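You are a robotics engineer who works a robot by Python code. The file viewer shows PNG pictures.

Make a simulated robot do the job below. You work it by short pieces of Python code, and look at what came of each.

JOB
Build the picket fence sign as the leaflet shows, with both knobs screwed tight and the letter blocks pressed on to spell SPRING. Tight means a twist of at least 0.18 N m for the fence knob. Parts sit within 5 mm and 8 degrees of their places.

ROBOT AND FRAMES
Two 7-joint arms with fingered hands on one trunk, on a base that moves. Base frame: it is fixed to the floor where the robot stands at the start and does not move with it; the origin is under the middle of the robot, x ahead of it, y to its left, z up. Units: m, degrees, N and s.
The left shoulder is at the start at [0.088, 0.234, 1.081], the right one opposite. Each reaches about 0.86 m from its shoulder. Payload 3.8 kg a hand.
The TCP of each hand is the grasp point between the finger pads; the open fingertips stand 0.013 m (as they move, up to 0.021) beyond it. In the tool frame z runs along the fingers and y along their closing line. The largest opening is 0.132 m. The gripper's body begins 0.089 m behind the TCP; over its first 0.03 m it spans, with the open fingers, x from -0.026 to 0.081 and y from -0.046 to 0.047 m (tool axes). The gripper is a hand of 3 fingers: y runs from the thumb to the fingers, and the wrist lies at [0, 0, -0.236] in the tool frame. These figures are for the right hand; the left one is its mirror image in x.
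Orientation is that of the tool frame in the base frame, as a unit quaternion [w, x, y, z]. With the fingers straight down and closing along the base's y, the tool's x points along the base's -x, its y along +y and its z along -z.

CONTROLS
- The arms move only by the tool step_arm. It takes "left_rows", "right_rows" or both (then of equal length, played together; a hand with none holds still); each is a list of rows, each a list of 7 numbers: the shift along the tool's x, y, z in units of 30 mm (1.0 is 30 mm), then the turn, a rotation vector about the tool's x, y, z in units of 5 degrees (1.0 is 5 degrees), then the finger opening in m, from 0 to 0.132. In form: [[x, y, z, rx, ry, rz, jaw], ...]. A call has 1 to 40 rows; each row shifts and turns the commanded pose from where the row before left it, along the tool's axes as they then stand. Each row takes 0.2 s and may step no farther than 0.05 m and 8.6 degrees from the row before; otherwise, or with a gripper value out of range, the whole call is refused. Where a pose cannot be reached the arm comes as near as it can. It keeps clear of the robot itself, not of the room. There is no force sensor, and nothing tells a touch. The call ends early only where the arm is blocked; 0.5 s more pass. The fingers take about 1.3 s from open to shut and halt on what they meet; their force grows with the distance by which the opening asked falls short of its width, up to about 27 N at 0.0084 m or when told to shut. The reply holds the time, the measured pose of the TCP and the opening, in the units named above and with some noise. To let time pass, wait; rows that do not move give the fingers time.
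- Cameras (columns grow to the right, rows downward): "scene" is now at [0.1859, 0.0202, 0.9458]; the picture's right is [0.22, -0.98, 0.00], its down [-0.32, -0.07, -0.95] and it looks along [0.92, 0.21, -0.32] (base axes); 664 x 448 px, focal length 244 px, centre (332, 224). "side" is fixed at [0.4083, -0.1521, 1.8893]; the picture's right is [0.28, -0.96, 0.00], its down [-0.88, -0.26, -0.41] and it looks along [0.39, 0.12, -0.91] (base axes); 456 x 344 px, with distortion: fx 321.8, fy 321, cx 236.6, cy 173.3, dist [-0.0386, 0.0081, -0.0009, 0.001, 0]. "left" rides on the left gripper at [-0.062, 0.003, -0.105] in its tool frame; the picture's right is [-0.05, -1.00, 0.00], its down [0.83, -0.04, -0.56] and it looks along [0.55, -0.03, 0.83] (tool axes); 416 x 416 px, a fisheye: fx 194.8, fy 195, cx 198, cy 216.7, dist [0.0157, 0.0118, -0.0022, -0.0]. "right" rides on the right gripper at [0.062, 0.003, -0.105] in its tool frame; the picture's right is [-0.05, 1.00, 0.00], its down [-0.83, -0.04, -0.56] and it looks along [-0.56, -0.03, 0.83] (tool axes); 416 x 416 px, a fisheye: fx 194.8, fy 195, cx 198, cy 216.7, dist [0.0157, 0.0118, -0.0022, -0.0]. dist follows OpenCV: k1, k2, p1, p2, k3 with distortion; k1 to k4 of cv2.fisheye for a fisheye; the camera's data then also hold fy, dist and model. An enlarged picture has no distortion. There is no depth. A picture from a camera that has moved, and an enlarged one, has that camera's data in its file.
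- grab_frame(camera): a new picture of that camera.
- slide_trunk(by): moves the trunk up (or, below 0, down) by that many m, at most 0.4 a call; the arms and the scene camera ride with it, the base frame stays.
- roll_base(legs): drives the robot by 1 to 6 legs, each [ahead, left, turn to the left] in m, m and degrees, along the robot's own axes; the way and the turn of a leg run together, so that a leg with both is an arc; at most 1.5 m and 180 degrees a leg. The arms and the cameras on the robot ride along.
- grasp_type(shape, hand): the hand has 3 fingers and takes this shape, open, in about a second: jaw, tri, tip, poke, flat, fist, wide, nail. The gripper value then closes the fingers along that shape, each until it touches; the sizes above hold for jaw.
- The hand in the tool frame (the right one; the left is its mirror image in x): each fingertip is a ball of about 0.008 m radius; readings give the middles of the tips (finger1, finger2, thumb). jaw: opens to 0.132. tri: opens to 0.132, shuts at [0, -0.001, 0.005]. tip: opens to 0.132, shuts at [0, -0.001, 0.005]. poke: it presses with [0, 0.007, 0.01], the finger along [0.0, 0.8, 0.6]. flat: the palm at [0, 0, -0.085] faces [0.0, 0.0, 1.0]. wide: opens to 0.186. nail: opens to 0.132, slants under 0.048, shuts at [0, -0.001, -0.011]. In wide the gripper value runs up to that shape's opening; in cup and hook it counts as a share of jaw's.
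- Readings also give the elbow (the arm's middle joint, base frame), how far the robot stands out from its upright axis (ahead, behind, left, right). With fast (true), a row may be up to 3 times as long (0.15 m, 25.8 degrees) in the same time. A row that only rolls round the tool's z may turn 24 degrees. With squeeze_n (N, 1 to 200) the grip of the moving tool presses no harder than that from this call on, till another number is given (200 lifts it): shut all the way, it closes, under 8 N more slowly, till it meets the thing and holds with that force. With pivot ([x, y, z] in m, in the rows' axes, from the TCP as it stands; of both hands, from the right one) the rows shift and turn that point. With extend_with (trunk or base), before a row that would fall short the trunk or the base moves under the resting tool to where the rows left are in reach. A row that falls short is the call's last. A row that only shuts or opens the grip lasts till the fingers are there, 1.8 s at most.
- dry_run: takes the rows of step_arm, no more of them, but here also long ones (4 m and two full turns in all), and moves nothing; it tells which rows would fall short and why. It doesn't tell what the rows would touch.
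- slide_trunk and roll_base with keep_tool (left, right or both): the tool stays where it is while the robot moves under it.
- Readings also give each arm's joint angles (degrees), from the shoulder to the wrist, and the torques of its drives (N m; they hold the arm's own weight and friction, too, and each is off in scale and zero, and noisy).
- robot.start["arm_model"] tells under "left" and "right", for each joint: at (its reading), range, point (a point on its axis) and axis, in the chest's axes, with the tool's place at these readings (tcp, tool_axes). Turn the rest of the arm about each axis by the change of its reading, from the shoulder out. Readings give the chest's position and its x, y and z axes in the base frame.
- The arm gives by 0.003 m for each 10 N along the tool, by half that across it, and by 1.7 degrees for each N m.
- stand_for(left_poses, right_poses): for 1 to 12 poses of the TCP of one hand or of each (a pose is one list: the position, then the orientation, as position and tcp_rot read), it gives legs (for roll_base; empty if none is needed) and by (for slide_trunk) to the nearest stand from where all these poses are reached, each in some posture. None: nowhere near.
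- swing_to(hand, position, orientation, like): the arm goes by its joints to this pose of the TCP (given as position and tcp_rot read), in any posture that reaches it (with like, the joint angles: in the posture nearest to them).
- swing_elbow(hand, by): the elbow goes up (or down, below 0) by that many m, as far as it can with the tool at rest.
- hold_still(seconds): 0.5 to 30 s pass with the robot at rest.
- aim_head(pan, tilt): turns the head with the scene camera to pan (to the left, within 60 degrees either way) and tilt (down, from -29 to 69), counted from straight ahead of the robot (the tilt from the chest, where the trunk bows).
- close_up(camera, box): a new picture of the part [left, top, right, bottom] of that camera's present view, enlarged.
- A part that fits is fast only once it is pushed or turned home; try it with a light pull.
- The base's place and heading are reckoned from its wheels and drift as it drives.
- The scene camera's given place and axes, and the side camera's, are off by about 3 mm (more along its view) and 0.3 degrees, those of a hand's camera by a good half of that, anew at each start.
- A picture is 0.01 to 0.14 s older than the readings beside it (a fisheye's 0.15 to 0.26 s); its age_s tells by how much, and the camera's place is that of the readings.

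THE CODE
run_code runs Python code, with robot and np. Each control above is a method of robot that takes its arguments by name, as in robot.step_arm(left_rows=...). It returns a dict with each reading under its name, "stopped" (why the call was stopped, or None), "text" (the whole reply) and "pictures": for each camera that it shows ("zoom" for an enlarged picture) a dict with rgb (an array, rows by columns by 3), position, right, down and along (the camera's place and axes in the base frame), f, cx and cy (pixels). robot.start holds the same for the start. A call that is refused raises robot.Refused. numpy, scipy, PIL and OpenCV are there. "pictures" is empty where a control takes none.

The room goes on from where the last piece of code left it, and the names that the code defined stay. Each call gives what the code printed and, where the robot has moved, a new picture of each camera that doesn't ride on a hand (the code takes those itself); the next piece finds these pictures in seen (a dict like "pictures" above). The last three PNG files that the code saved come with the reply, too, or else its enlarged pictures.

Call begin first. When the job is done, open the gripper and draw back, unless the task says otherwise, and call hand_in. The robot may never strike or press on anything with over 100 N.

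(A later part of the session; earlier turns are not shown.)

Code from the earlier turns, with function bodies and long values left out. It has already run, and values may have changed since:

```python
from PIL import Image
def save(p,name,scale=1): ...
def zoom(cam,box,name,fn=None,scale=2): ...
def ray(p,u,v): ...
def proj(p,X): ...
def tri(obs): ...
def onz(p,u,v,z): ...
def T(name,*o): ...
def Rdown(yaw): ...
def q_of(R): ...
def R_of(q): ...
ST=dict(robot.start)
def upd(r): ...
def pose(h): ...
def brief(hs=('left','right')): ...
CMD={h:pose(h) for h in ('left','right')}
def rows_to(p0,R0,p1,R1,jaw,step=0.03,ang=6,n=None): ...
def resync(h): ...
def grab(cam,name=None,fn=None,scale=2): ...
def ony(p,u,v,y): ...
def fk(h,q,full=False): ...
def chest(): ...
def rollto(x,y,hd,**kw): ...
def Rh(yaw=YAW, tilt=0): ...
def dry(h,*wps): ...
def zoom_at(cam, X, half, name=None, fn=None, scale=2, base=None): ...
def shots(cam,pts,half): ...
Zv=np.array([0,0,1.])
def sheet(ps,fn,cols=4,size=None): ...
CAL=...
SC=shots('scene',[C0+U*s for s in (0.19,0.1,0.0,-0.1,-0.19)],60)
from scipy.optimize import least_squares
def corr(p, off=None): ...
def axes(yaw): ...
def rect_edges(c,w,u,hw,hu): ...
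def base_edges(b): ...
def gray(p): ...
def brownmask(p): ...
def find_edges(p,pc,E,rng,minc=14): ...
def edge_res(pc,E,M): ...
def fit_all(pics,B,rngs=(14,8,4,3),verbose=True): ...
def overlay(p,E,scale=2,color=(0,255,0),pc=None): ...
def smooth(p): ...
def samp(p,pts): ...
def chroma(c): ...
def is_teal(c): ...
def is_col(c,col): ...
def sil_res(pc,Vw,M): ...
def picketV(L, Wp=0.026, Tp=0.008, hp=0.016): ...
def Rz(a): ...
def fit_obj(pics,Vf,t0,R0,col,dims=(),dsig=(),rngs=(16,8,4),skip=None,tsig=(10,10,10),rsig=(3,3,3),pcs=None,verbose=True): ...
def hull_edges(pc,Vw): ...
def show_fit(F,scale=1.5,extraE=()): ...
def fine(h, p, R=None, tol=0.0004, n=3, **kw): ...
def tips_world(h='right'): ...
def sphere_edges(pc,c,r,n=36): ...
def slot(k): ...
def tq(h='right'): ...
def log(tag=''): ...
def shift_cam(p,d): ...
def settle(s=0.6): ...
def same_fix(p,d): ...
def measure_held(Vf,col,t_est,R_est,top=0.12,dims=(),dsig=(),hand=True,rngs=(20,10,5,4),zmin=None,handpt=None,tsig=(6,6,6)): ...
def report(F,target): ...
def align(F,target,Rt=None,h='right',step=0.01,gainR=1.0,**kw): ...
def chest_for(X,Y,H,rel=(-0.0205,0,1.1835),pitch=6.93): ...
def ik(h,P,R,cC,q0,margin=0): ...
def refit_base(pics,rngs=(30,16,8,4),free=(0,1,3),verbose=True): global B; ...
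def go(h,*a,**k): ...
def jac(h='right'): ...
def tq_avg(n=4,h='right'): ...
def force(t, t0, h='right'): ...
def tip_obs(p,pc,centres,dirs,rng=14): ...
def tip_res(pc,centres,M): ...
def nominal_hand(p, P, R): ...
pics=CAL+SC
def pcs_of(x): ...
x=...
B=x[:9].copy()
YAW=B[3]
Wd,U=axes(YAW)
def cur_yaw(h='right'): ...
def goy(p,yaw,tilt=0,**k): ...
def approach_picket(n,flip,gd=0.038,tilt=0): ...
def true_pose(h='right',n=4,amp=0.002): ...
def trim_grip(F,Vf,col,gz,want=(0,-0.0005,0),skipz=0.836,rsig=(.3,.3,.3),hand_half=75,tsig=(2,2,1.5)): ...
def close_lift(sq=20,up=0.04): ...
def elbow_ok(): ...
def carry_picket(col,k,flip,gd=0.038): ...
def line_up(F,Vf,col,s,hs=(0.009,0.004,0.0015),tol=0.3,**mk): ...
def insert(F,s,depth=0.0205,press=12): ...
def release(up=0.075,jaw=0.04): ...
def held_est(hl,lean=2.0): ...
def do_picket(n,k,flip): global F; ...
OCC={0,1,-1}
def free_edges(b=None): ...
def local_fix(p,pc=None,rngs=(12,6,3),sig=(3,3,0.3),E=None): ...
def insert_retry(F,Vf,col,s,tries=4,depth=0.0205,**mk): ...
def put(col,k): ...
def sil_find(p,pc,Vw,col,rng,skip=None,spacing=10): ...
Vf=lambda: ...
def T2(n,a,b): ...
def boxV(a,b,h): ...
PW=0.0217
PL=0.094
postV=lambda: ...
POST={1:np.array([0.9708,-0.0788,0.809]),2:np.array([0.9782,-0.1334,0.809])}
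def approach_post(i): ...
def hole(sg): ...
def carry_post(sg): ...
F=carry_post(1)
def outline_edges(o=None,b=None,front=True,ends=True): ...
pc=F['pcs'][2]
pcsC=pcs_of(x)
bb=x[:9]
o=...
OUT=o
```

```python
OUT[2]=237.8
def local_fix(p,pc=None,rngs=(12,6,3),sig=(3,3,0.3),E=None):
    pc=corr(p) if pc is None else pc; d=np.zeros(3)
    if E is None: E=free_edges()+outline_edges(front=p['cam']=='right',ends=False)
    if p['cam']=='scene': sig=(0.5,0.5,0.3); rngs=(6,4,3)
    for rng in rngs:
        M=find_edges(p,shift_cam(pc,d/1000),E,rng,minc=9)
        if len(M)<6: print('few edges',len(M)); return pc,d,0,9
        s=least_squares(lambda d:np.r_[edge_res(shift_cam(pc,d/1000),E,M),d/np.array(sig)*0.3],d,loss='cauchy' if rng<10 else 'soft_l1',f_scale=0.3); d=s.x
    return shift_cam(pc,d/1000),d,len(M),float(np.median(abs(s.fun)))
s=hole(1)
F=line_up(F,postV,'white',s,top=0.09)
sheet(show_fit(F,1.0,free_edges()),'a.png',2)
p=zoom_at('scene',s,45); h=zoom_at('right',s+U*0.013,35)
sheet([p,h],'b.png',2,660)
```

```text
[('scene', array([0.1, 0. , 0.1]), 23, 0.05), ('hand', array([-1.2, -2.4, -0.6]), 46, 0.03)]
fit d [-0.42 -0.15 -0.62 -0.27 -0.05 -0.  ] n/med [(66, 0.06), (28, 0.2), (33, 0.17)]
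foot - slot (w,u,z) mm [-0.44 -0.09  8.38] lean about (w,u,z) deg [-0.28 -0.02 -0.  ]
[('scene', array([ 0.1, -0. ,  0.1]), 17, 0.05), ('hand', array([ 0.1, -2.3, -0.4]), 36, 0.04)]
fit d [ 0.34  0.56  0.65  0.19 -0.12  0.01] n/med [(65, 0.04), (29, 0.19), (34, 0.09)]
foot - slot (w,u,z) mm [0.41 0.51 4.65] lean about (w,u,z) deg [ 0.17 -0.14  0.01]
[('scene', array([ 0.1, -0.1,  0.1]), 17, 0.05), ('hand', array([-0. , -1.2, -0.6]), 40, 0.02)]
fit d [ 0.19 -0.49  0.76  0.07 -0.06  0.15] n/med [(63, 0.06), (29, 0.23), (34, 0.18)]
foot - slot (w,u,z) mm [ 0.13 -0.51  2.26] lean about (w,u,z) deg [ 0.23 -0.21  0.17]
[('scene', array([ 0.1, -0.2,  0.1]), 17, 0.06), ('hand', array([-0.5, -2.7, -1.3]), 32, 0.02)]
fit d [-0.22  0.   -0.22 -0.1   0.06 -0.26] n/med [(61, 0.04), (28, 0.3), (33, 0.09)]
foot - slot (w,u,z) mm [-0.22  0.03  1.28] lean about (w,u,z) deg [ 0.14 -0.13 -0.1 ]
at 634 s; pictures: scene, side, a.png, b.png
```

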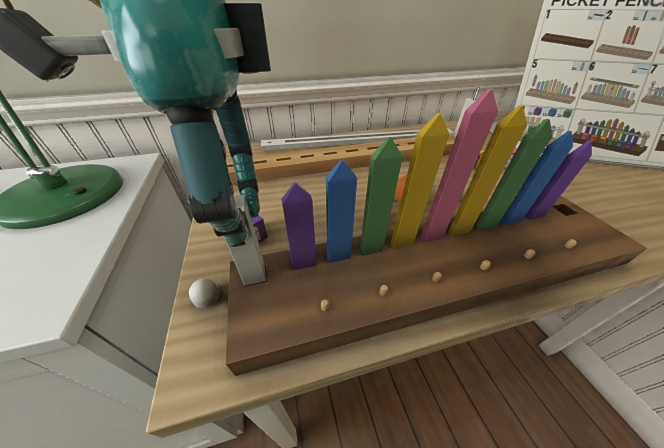

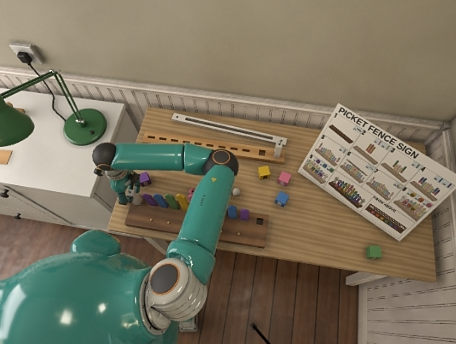

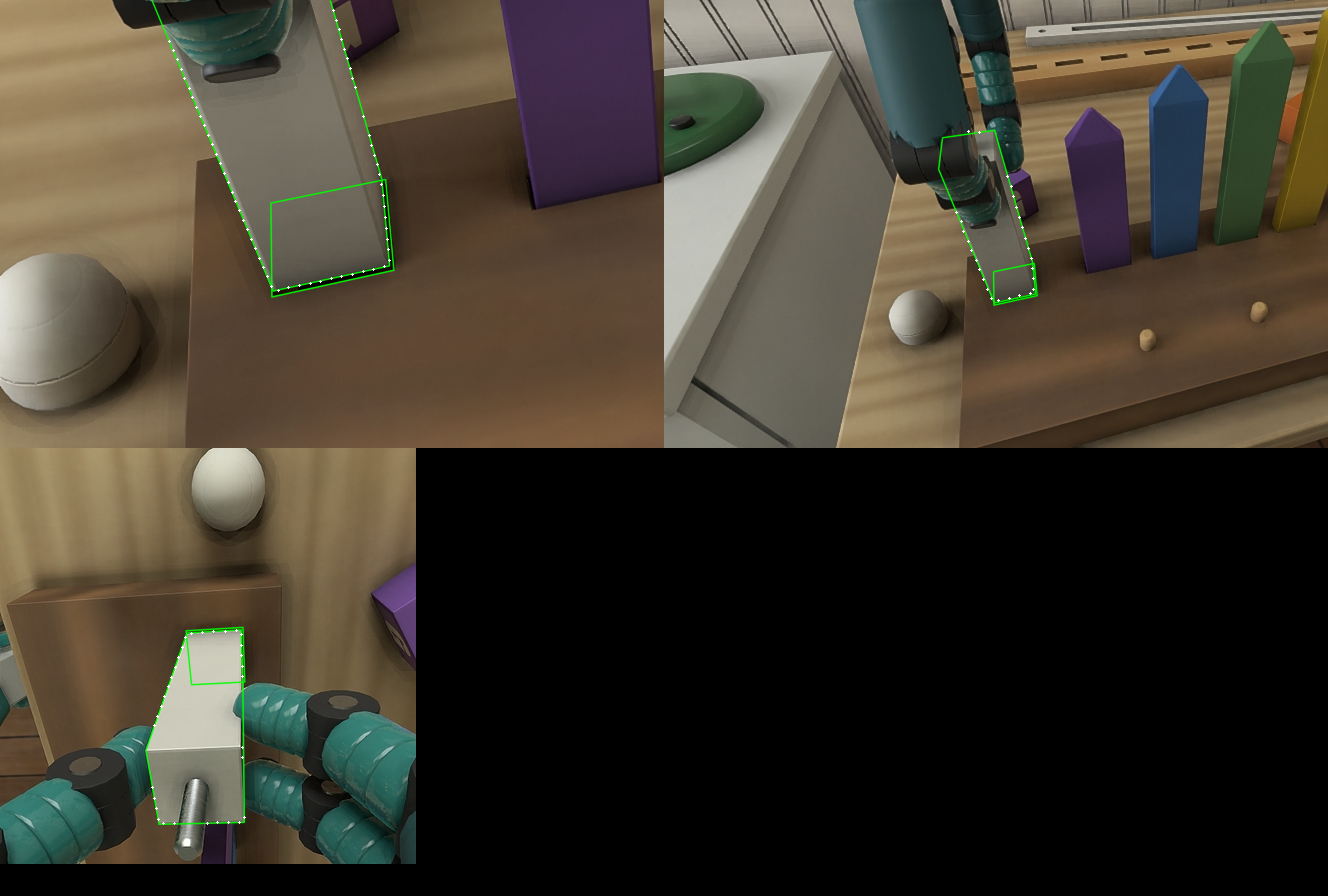

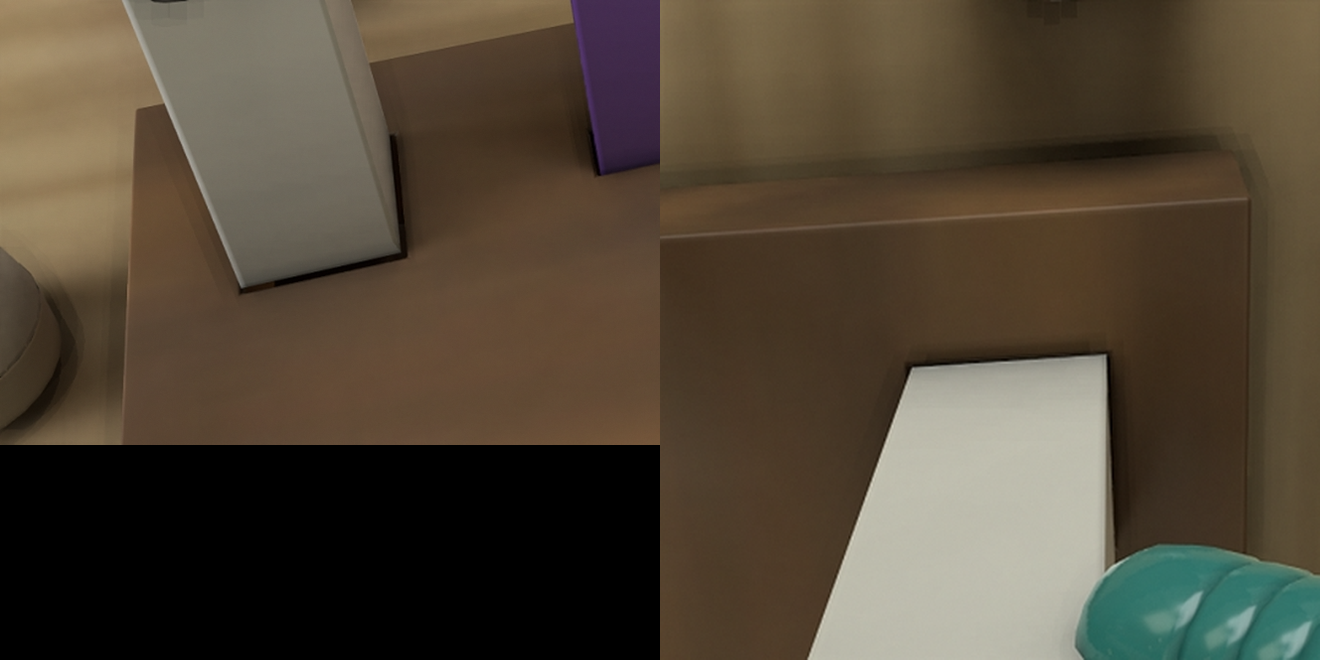

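```python
def insert_post(F,s,press=15):
    t0=tq_avg(4); e=s-F['t']; h=-e[2]; e[2]=0; P=CMD['right'][0]+e*0.6
    go('right',P-Zv*(h+0.0035),step=0.002,quiet=True,extra=1); f=force(tq_avg(3),t0); print('entry force',f)
    if f[2]<-3.5:
        go('right',P+Zv*0.001,step=0.002,quiet=True); print('DID NOT ENTER'); return False,t0
    for d in np.arange(0.008,0.036,0.003):
        go('right',P-Zv*(h+d),step=0.003,quiet=True,extra=1); f=force(tq_avg(2),t0); print('depth',round(d*1000,1),'force',f)
        if f[2]<-press: break
    return True,t0
ok,t0=insert_post(F,s)
if ok:
    F=measure_held(postV,'white',s-Zv*0.021,Rz(YAW),rngs=(16,8,4),top=0.12); report(F,s)
    sheet(show_fit(F,1.0),'a.png',2)
```

```text
entry force [-0.   0.1 -0.3]
depth 8.0 force [-0.  -0.1 -0.3]
depth 11.0 force [-0.   0.  -0.7]
depth 14.0 force [-0.1  0.  -0.3]
depth 17.0 force [-0.  -0.3  0.4]
depth 20.0 force [-0.3  0.  -3.2]
depth 23.0 force [ 0.3  1.1 -9.7]
depth 26.0 force [ -0.2   2.1 -14.2]
depth 29.0 force [ -0.7   3.3 -18.1]
[('scene', array([ 0.1, -0.2,  0. ]), 10, 0.01), ('hand', array([ 1.4, -3.5, -0.4]), 29, 0.08)]
fit d [ 0.81  0.48  4.19  0.07 -0.29 -0.98] n/med [(25, 0.05), (11, 0.26), (22, 0.08)]
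foot - slot (w,u,z) mm [  0.87   0.37 -16.81] lean about (w,u,z) deg [ 0.03 -0.29 -0.98]
at 648 s; pictures: scene, side, a.png
```

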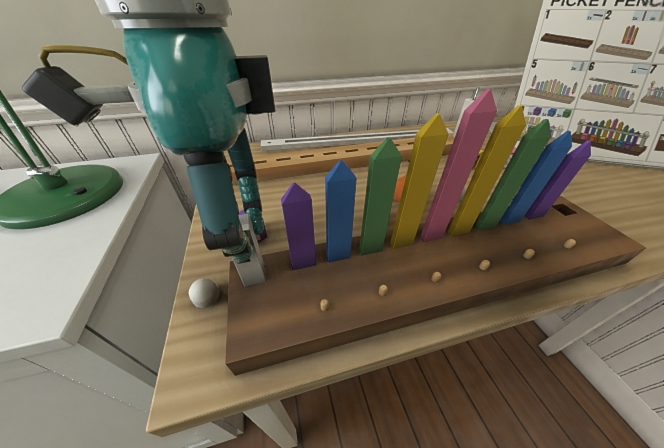

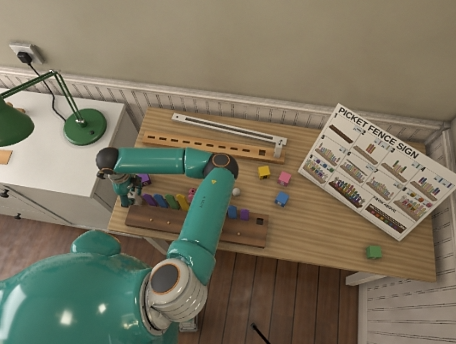

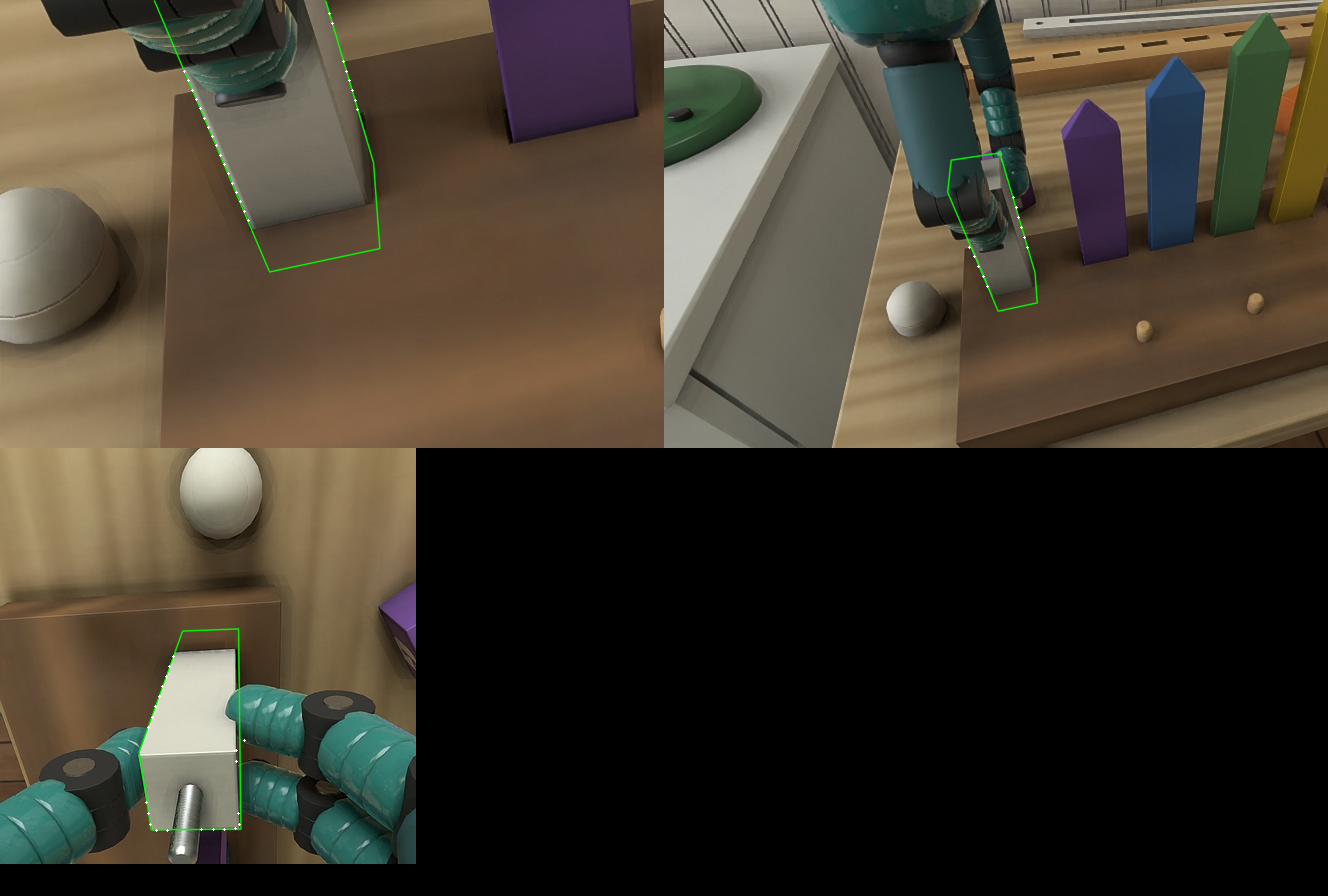

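```python
go('right',CMD['right'][0]+Zv*0.007,step=0.003,quiet=True,extra=1)
release(up=0.08,jaw=0.05); OCC.add('pl')
settle()
def hole_floor(depth,sg,b):
    w,u=axes(b[3]); c=b[:3]/1000+u*sg*b[7]/1000-Zv*depth; return rect_edges(c,w,u,b[8]/2000,b[8]/2000)
pc=pcsC[len(CAL)]; ims=[]
for d in (0.020,0.022,0.024):
    im=overlay(SC[0],hole_floor(d,1,x[:9]),4,pc=pc); ims.append(im.crop((420,900,1120,1620)))
sheet(ims,'a.png',3,440)
F=measure_held(postV,'white',s-Zv*0.02,Rz(YAW),rngs=(16,8,4),top=0.16,handpt=Zv*0.07); report(F,s)
sheet(show_fit(F,1.0),'b.png',2)
```

```text
[('scene', array([0.1, 0. , 0. ]), 9, 0.01), ('hand', array([-1.1, -0.1, -0.2]), 31, 0.02)]
fit d [-1.56 -0.41  1.11 -0.32  0.5  -0.15] n/med [(33, 0.08), (25, 0.2), (16, 0.12)]
foot - slot (w,u,z) mm [ -1.6   -0.2  -18.89] lean about (w,u,z) deg [-0.26  0.54 -0.15]
at 653 s; pictures: scene, side, a.png, b.png
```

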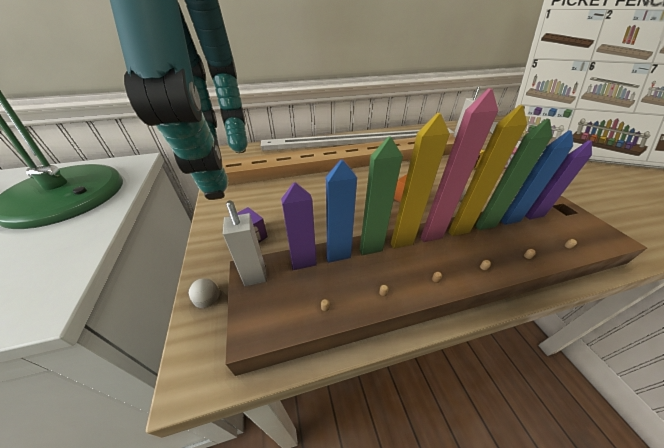

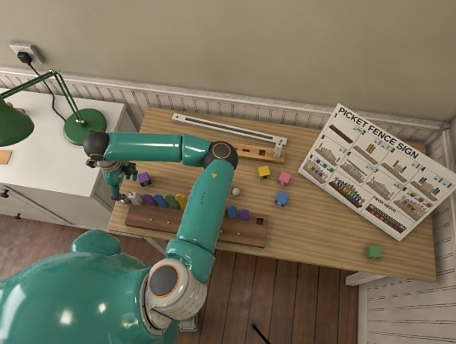

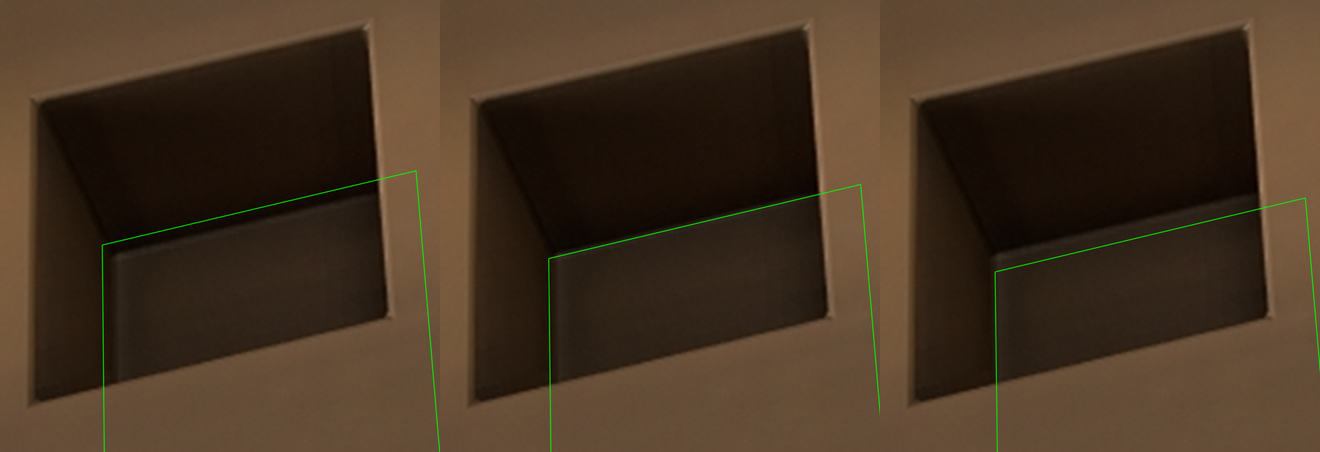

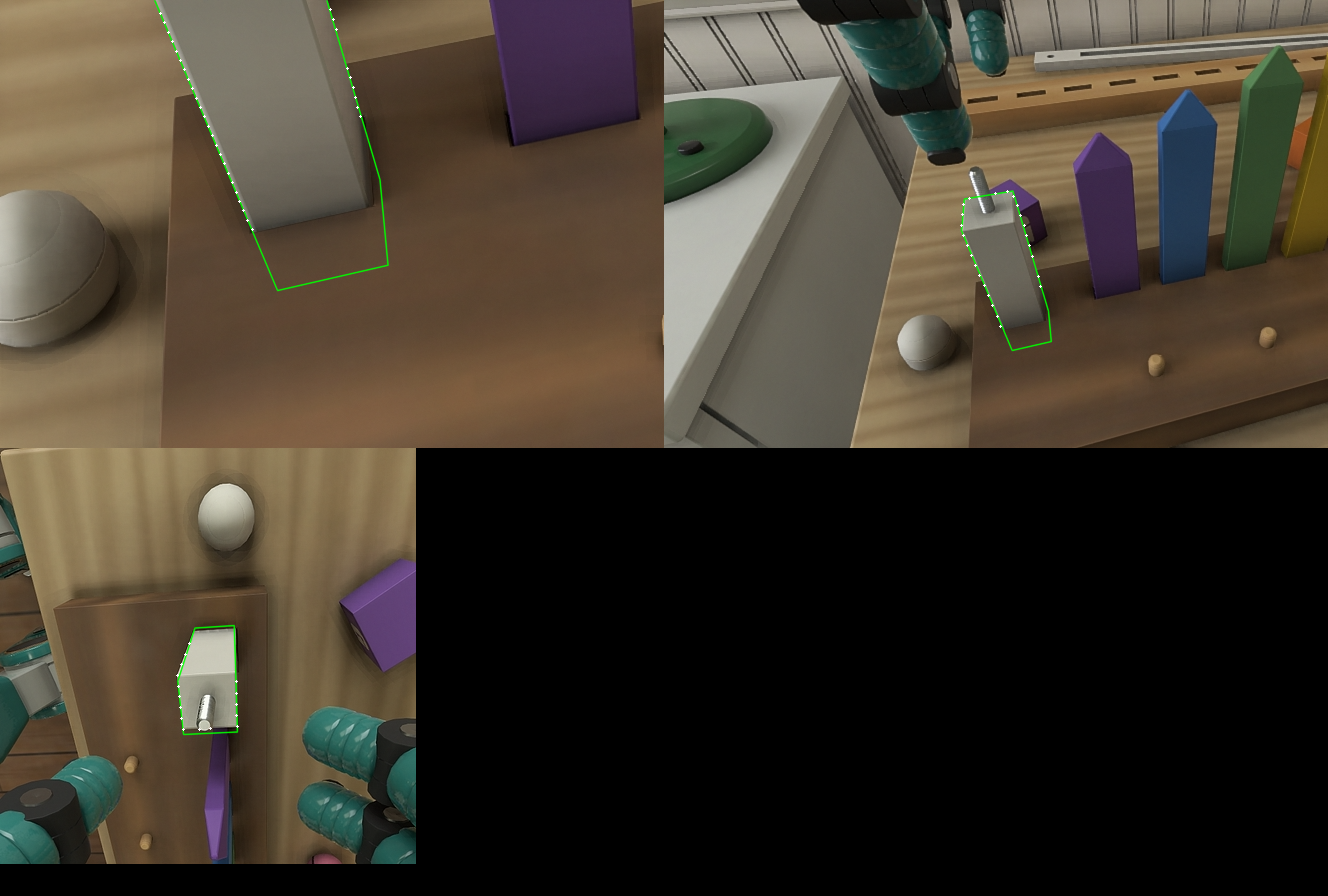

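```python
goy(s+Zv*0.135+Wd*0.02+U*0.0,YAW-35,jaw=0.08); P,R=true_pose()
hp=shots('right',[s+Zv*0.06],45)[0]; sp=shots('scene',[s+Zv*0.075-U*0.02],60)[0]
hc=corr(nominal_hand(hp,P,R)); sc=corr(sp)
def post_edges(c,top,yaw=None):
    w,u=axes(YAW if yaw is None else yaw); t=np.array([c[0],c[1],top]); return rect_edges(t,w,u,PW/2,PW/2)
E=post_edges(s,0.9072)+[(s+Zv*0.0735,s+Zv*0.096)]
V=picketV(0.125,0.0255,0.0078)@Rz(YAW).T+slot(4)-Zv*0.0205
overlay(hp,E+hull_edges(hc,V)+outline_edges(),2.5,pc=hc).save('a.png'); overlay(sp,E+hull_edges(sc,V),2,pc=sc).save('b.png')
```

```text
at 658 s; pictures: scene, side, a.png, b.png
```

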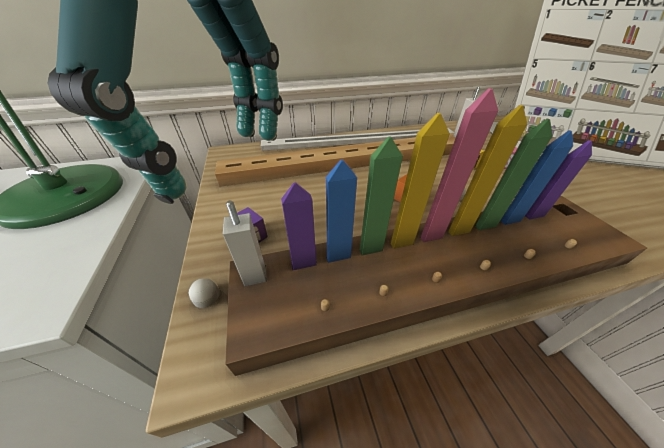

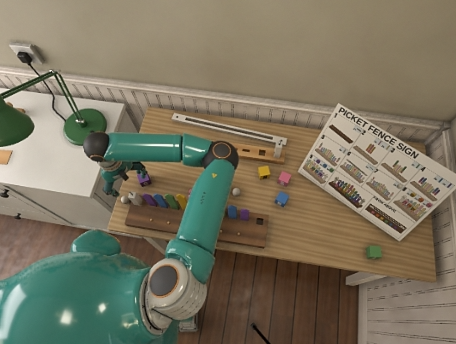

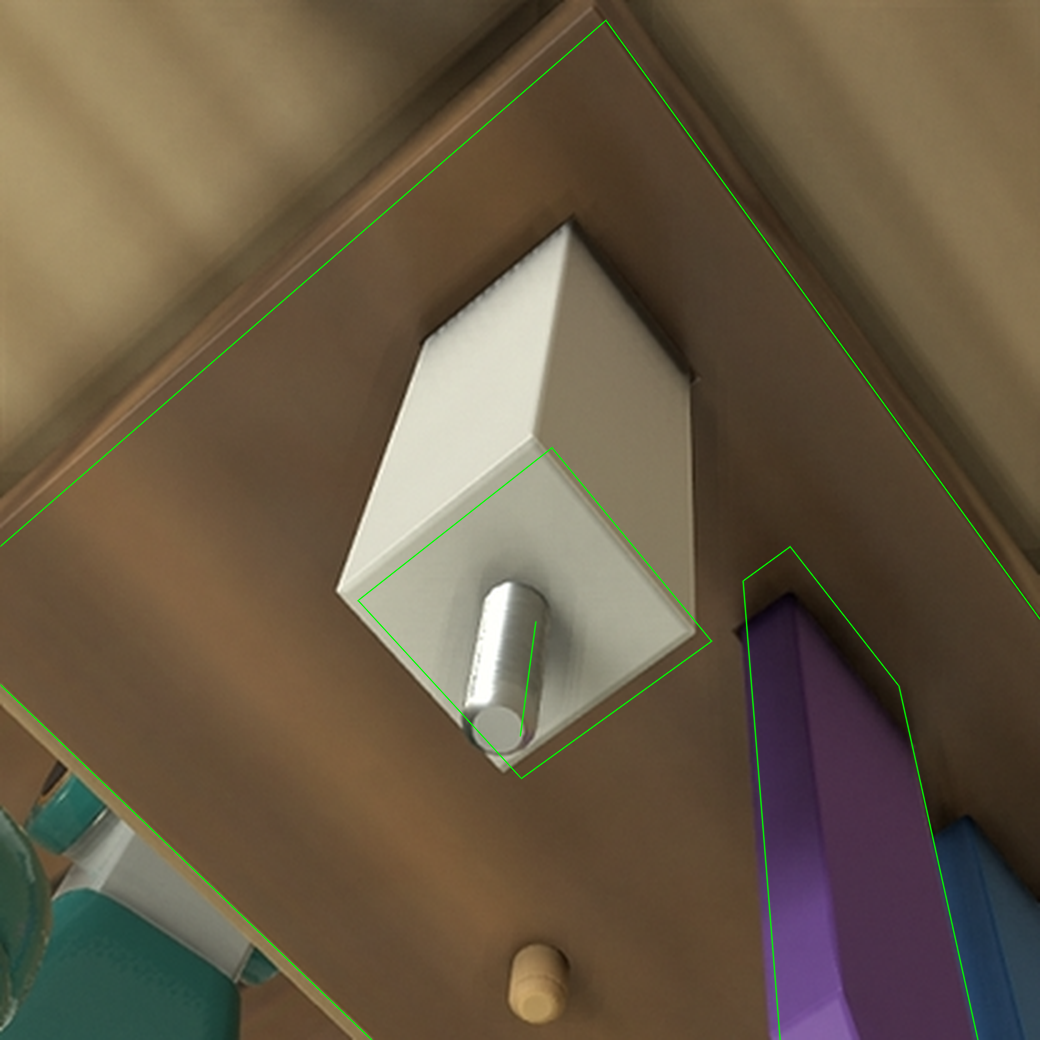

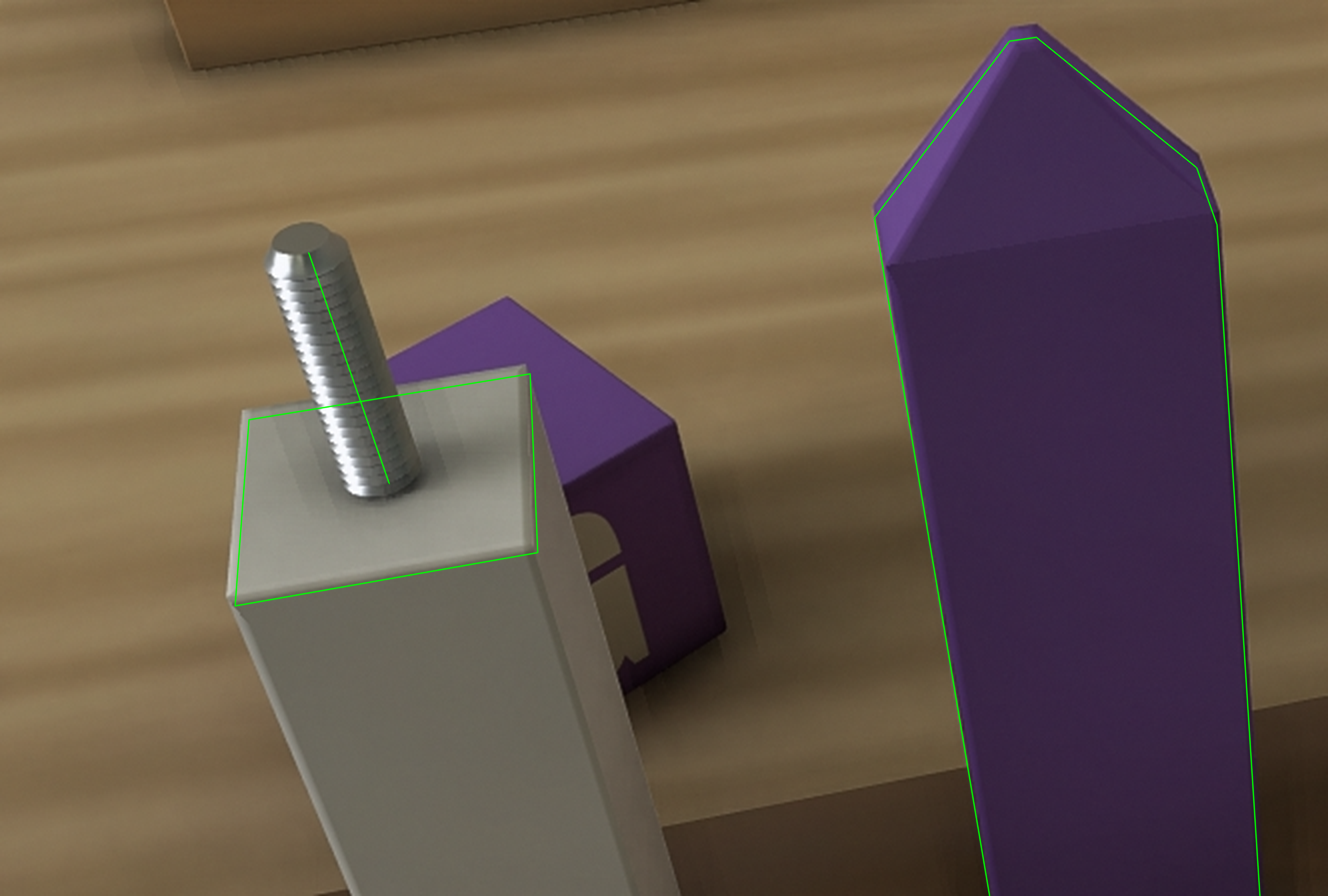

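```python
P=CMD['right'][0]; goy([P[0]+0.03,P[1],1.03],YAW,jaw=0.05); goy([0.82,0.15,1.03],YAW)
F=approach_post(2); ims=show_fit(F,1.0)
close_lift()
OCCL=['purple','blue']
F=carry_post(-1); s=hole(-1)
F=line_up(F,postV,'white',s,top=0.09)
sheet(show_fit(F,1.0,free_edges())+ims,'a.png',2)
p=zoom_at('scene',s,40); h=zoom_at('right',s-U*0.013,35)
sheet([p,h],'b.png',2,660)
```

```text
fit d [-1.9  -0.25  0.06  0.06 -0.07 -0.24] n/med [(40, 0.11)]
true-cmd [-2.3 -1.7  0.5] grip error [1.4 1.1 0.4] [63.3, 73.5, -60.5, 56.0, 92.1, -81.6, 10.0]
shut at 0.0167 [[0.0125, 0.0159, 0.0047], [-0.0124, 0.0149, 0.0055], [0.0, -0.0187, 0.004]]
pull force [ 0.2  0.2 -0.4]
[('scene', array([ 0. , -0. ,  0.1]), 23, 0.08), ('hand', array([-0.7,  0.9, -1.5]), 48, 0.03)]
fit d [ 4.33  0.9  24.66  9.69 -3.91 -0.07] n/med [(1, 1.48), (6, 0.09), (4, 0.26)]
foot - slot (w,u,z) mm [ 5.83  0.32 42.67] lean about (w,u,z) deg [ 9.1  -6.14 -0.15]
[('scene', array([-0.,  0.,  0.]), 23, 0.08), ('hand', array([-1.8,  2.1, -0.1]), 28, 0.04)]
fit d [-8.22 -1.79  4.   -1.05  8.77 -0.04] n/med [(1, 0.04), (6, 2.04), (4, 0.19)]
foot - slot (w,u,z) mm [-8.38 -0.7  13.  ] lean about (w,u,z) deg [ 0.1   8.83 -0.04]
[('scene', array([0. , 0. , 0.1]), 23, 0.06), ('hand', array([-1. ,  0.2,  0.6]), 26, 0.05)]
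fit d [-0.27 -3.12  3.64  0.28  0.38 16.58] n/med [(2, 0.68), (5, 1.04), (5, 0.07)]
foot - slot (w,u,z) mm [-0.67 -3.06  7.64] lean about (w,u,z) deg [ 0.33  0.34 16.58]
[('scene', array([-0.,  0.,  0.]), 23, 0.07), ('hand', array([-0.5,  0.7,  1.1]), 25, 0.04)]
fit d [-5.58 -0.82 -9.89 -4.7   3.47  1.96] n/med [(2, 0.04), (6, 0.02), (2, 0.02)]
foot - slot (w,u,z) mm [-5.64 -0.08 -8.39] lean about (w,u,z) deg [-3.27  4.98 18.5 ]
[('scene', array([ 0. , -0. ,  0.1]), 23, 0.09), ('hand', array([-1.5,  2. ,  0.4]), 30, 0.03)]
fit d [ 3.31  1.15 -2.97  0.83 -2.11  0.25] n/med [(4, 0.32), (1, 4.79), (3, 0.23)]
foot - slot (w,u,z) mm [ 3.43  0.71 -1.47] lean about (w,u,z) deg [ 0.55 -2.2   0.25]
[('scene', array([-0. , -0. ,  0.1]), 23, 0.1), ('hand', array([ -0.9,   2.3, -10.1]), 23, 0.02)]
fit d [ 6.53  2.73 -3.39  2.51 -5.18 -0.6 ] n/med [(4, 0.01), (3, 0.01), (3, 0.08)]
foot - slot (w,u,z) mm [ 6.83  1.86 -1.89] lean about (w,u,z) deg [ 1.81 -5.47 -0.6 ]
[('scene', array([ 0. , -0. ,  0.1]), 23, 0.1), ('hand', array([-0.6,  1.6, -9.4]), 23, 0.02)]
fit d [ 1.45  1.21 -0.55  0.59 -0.23 -3.08] n/med [(4, 0.08), (3, 0.69), (6, 0.02)]
foot - slot (w,u,z) mm [1.59 1.01 0.95] lean about (w,u,z) deg [ 0.56 -0.3  -3.08]
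at 702 s; pictures: scene, side, a.png, b.png
```

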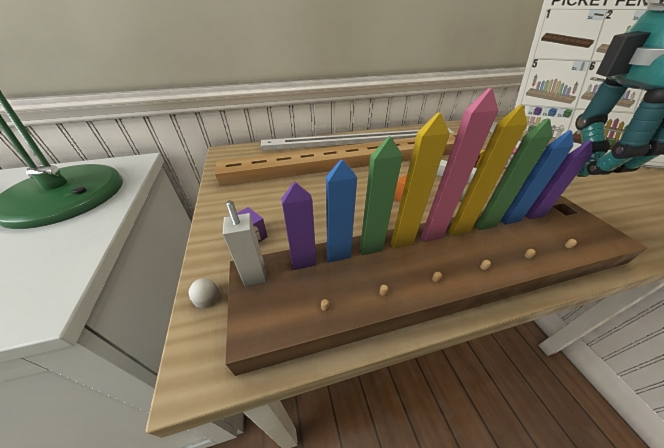

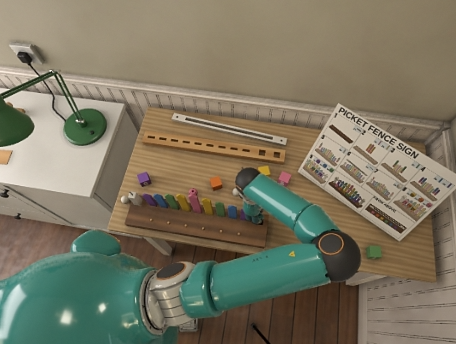

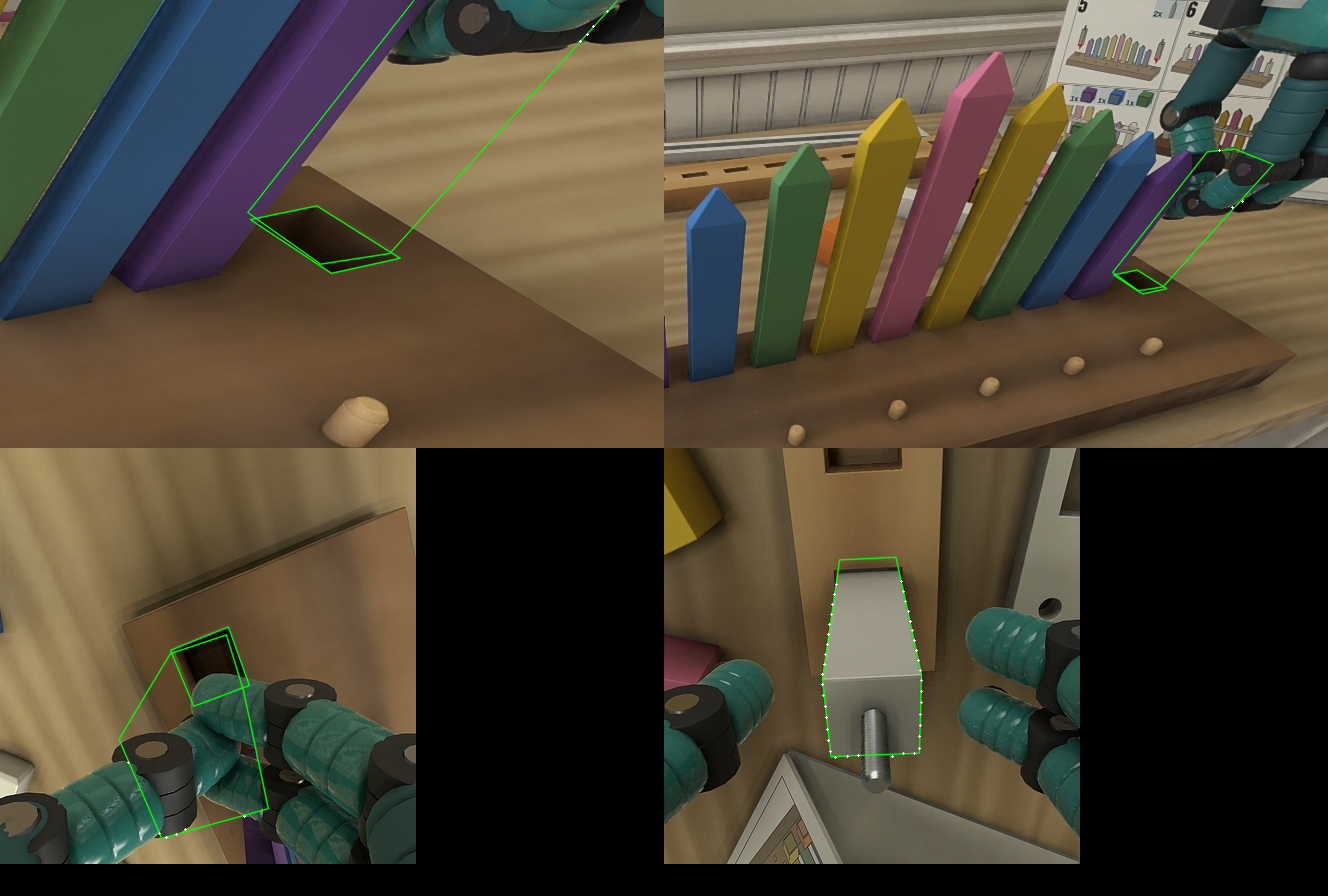

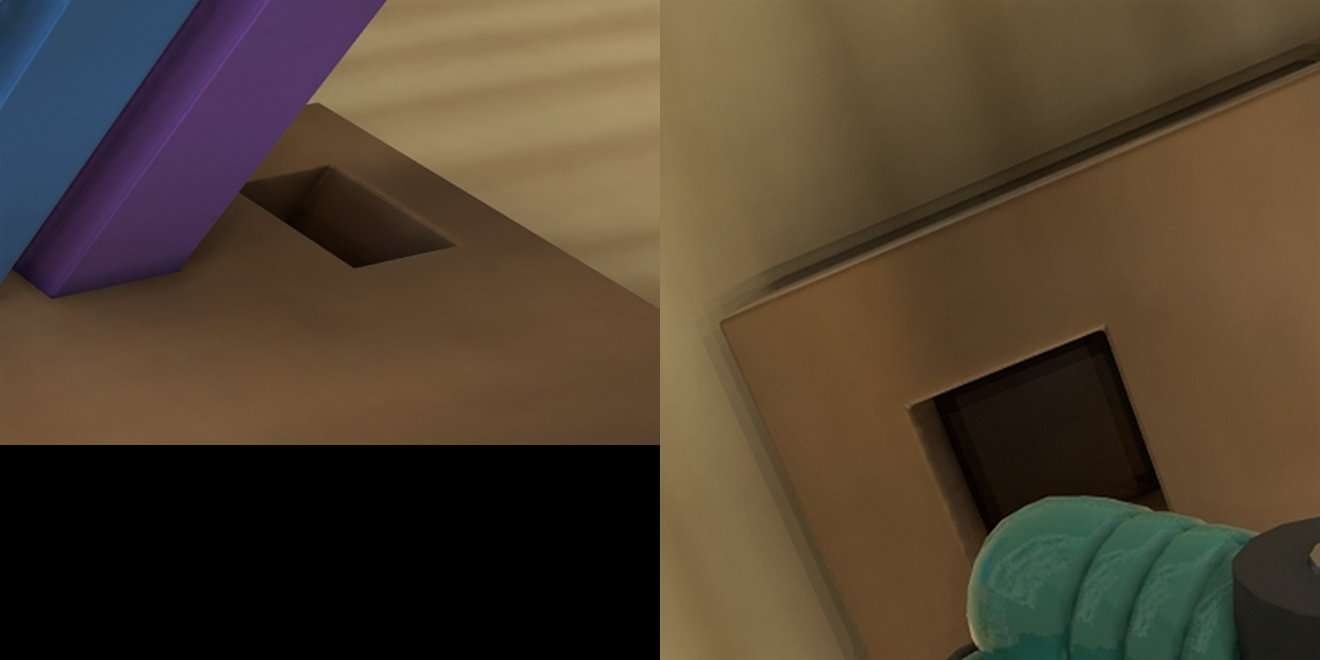

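```python
print(ST['right_gripper_width'])
P=CMD['right'][0]; go('right',P+Zv*0.12,quiet=True)
goy([0.80,-0.08,1.0],YAW+90,jaw=0.09); settle()
grab('right',fn='a.png')
goy([0.76,-0.25,1.05],YAW+90); settle()
p=zoom('side',[190,135,310,230],'s4','b.png',2.5)
```

```text
0.0
at 709 s; pictures: scene, side, a.png, b.png
```

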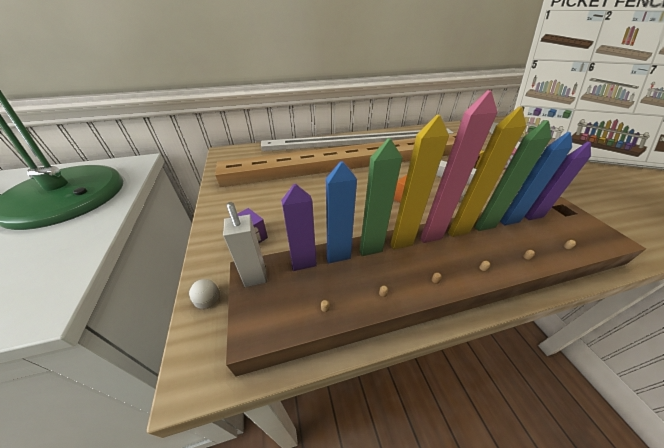

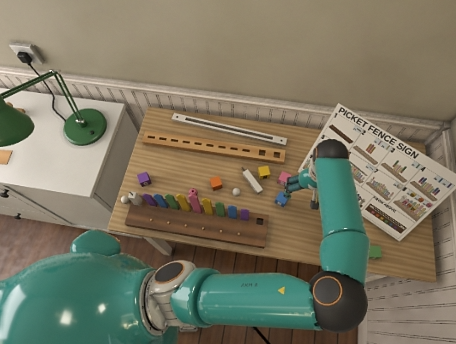

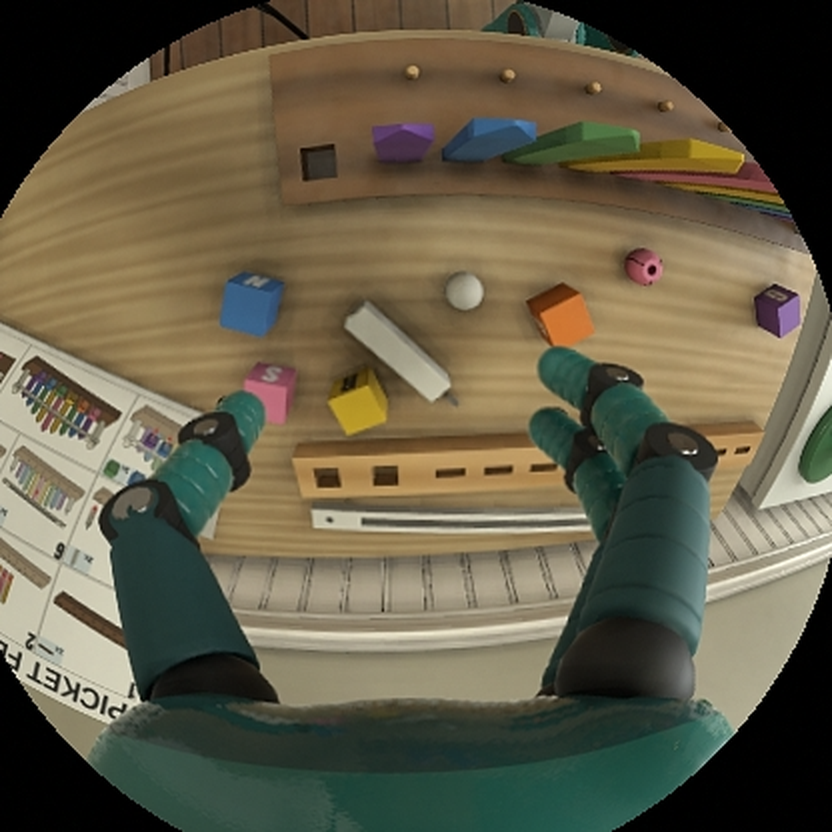

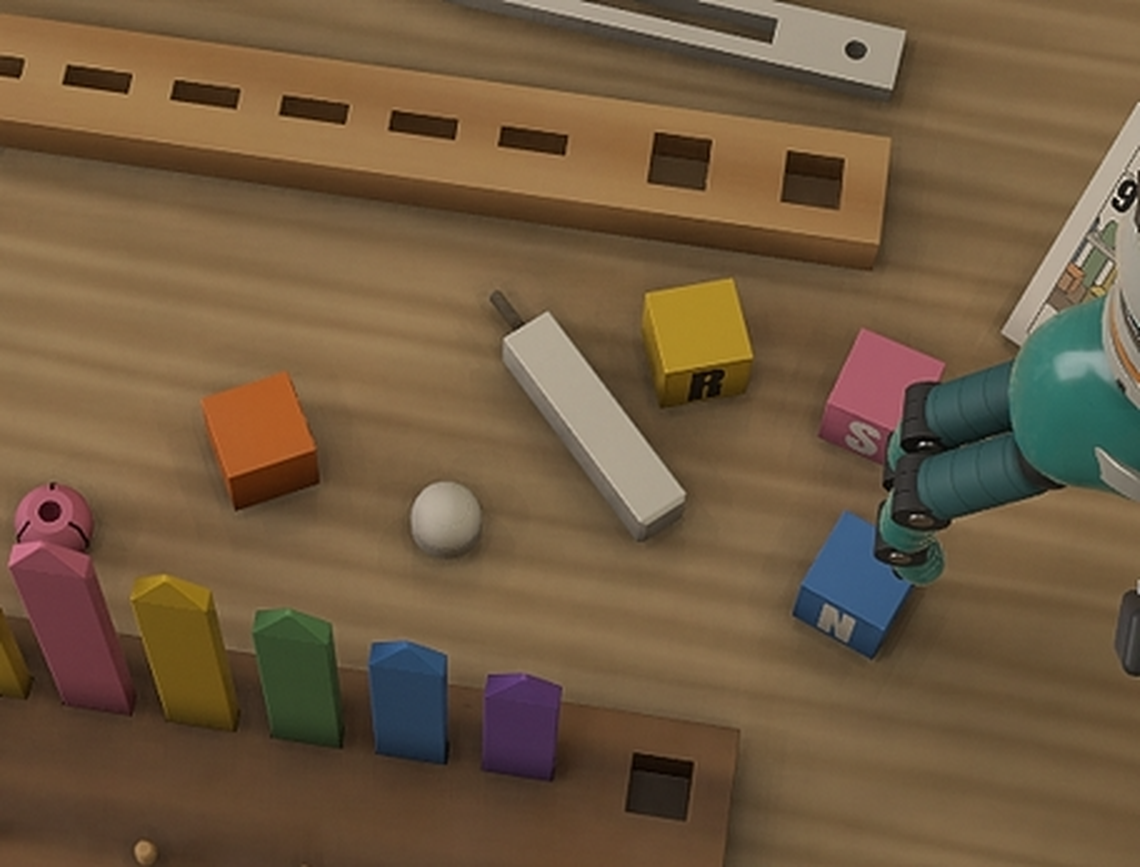

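```python
OCCL=[]
def view(P,yaw,pts,half,jaw=None,tilt=0):
    goy(P,yaw,tilt,jaw=jaw); Pt,R=true_pose(n=2)
    return [nominal_hand(p,Pt,R) for p in shots('right',pts,half)]
C=np.array([0.855,-0.08,0.815])
goy([0.84,-0.15,1.0],YAW+90,jaw=0.12)
V1=view([0.86,-0.09,0.93],YAW+90,[C],80)
V2=view([0.85,-0.08,0.93],-40,[C],80)
save(V1[0],'a.png',2.5); save(V2[0],'b.png',2.5)
```

```text
at 720 s; pictures: scene, side, a.png, b.png
```

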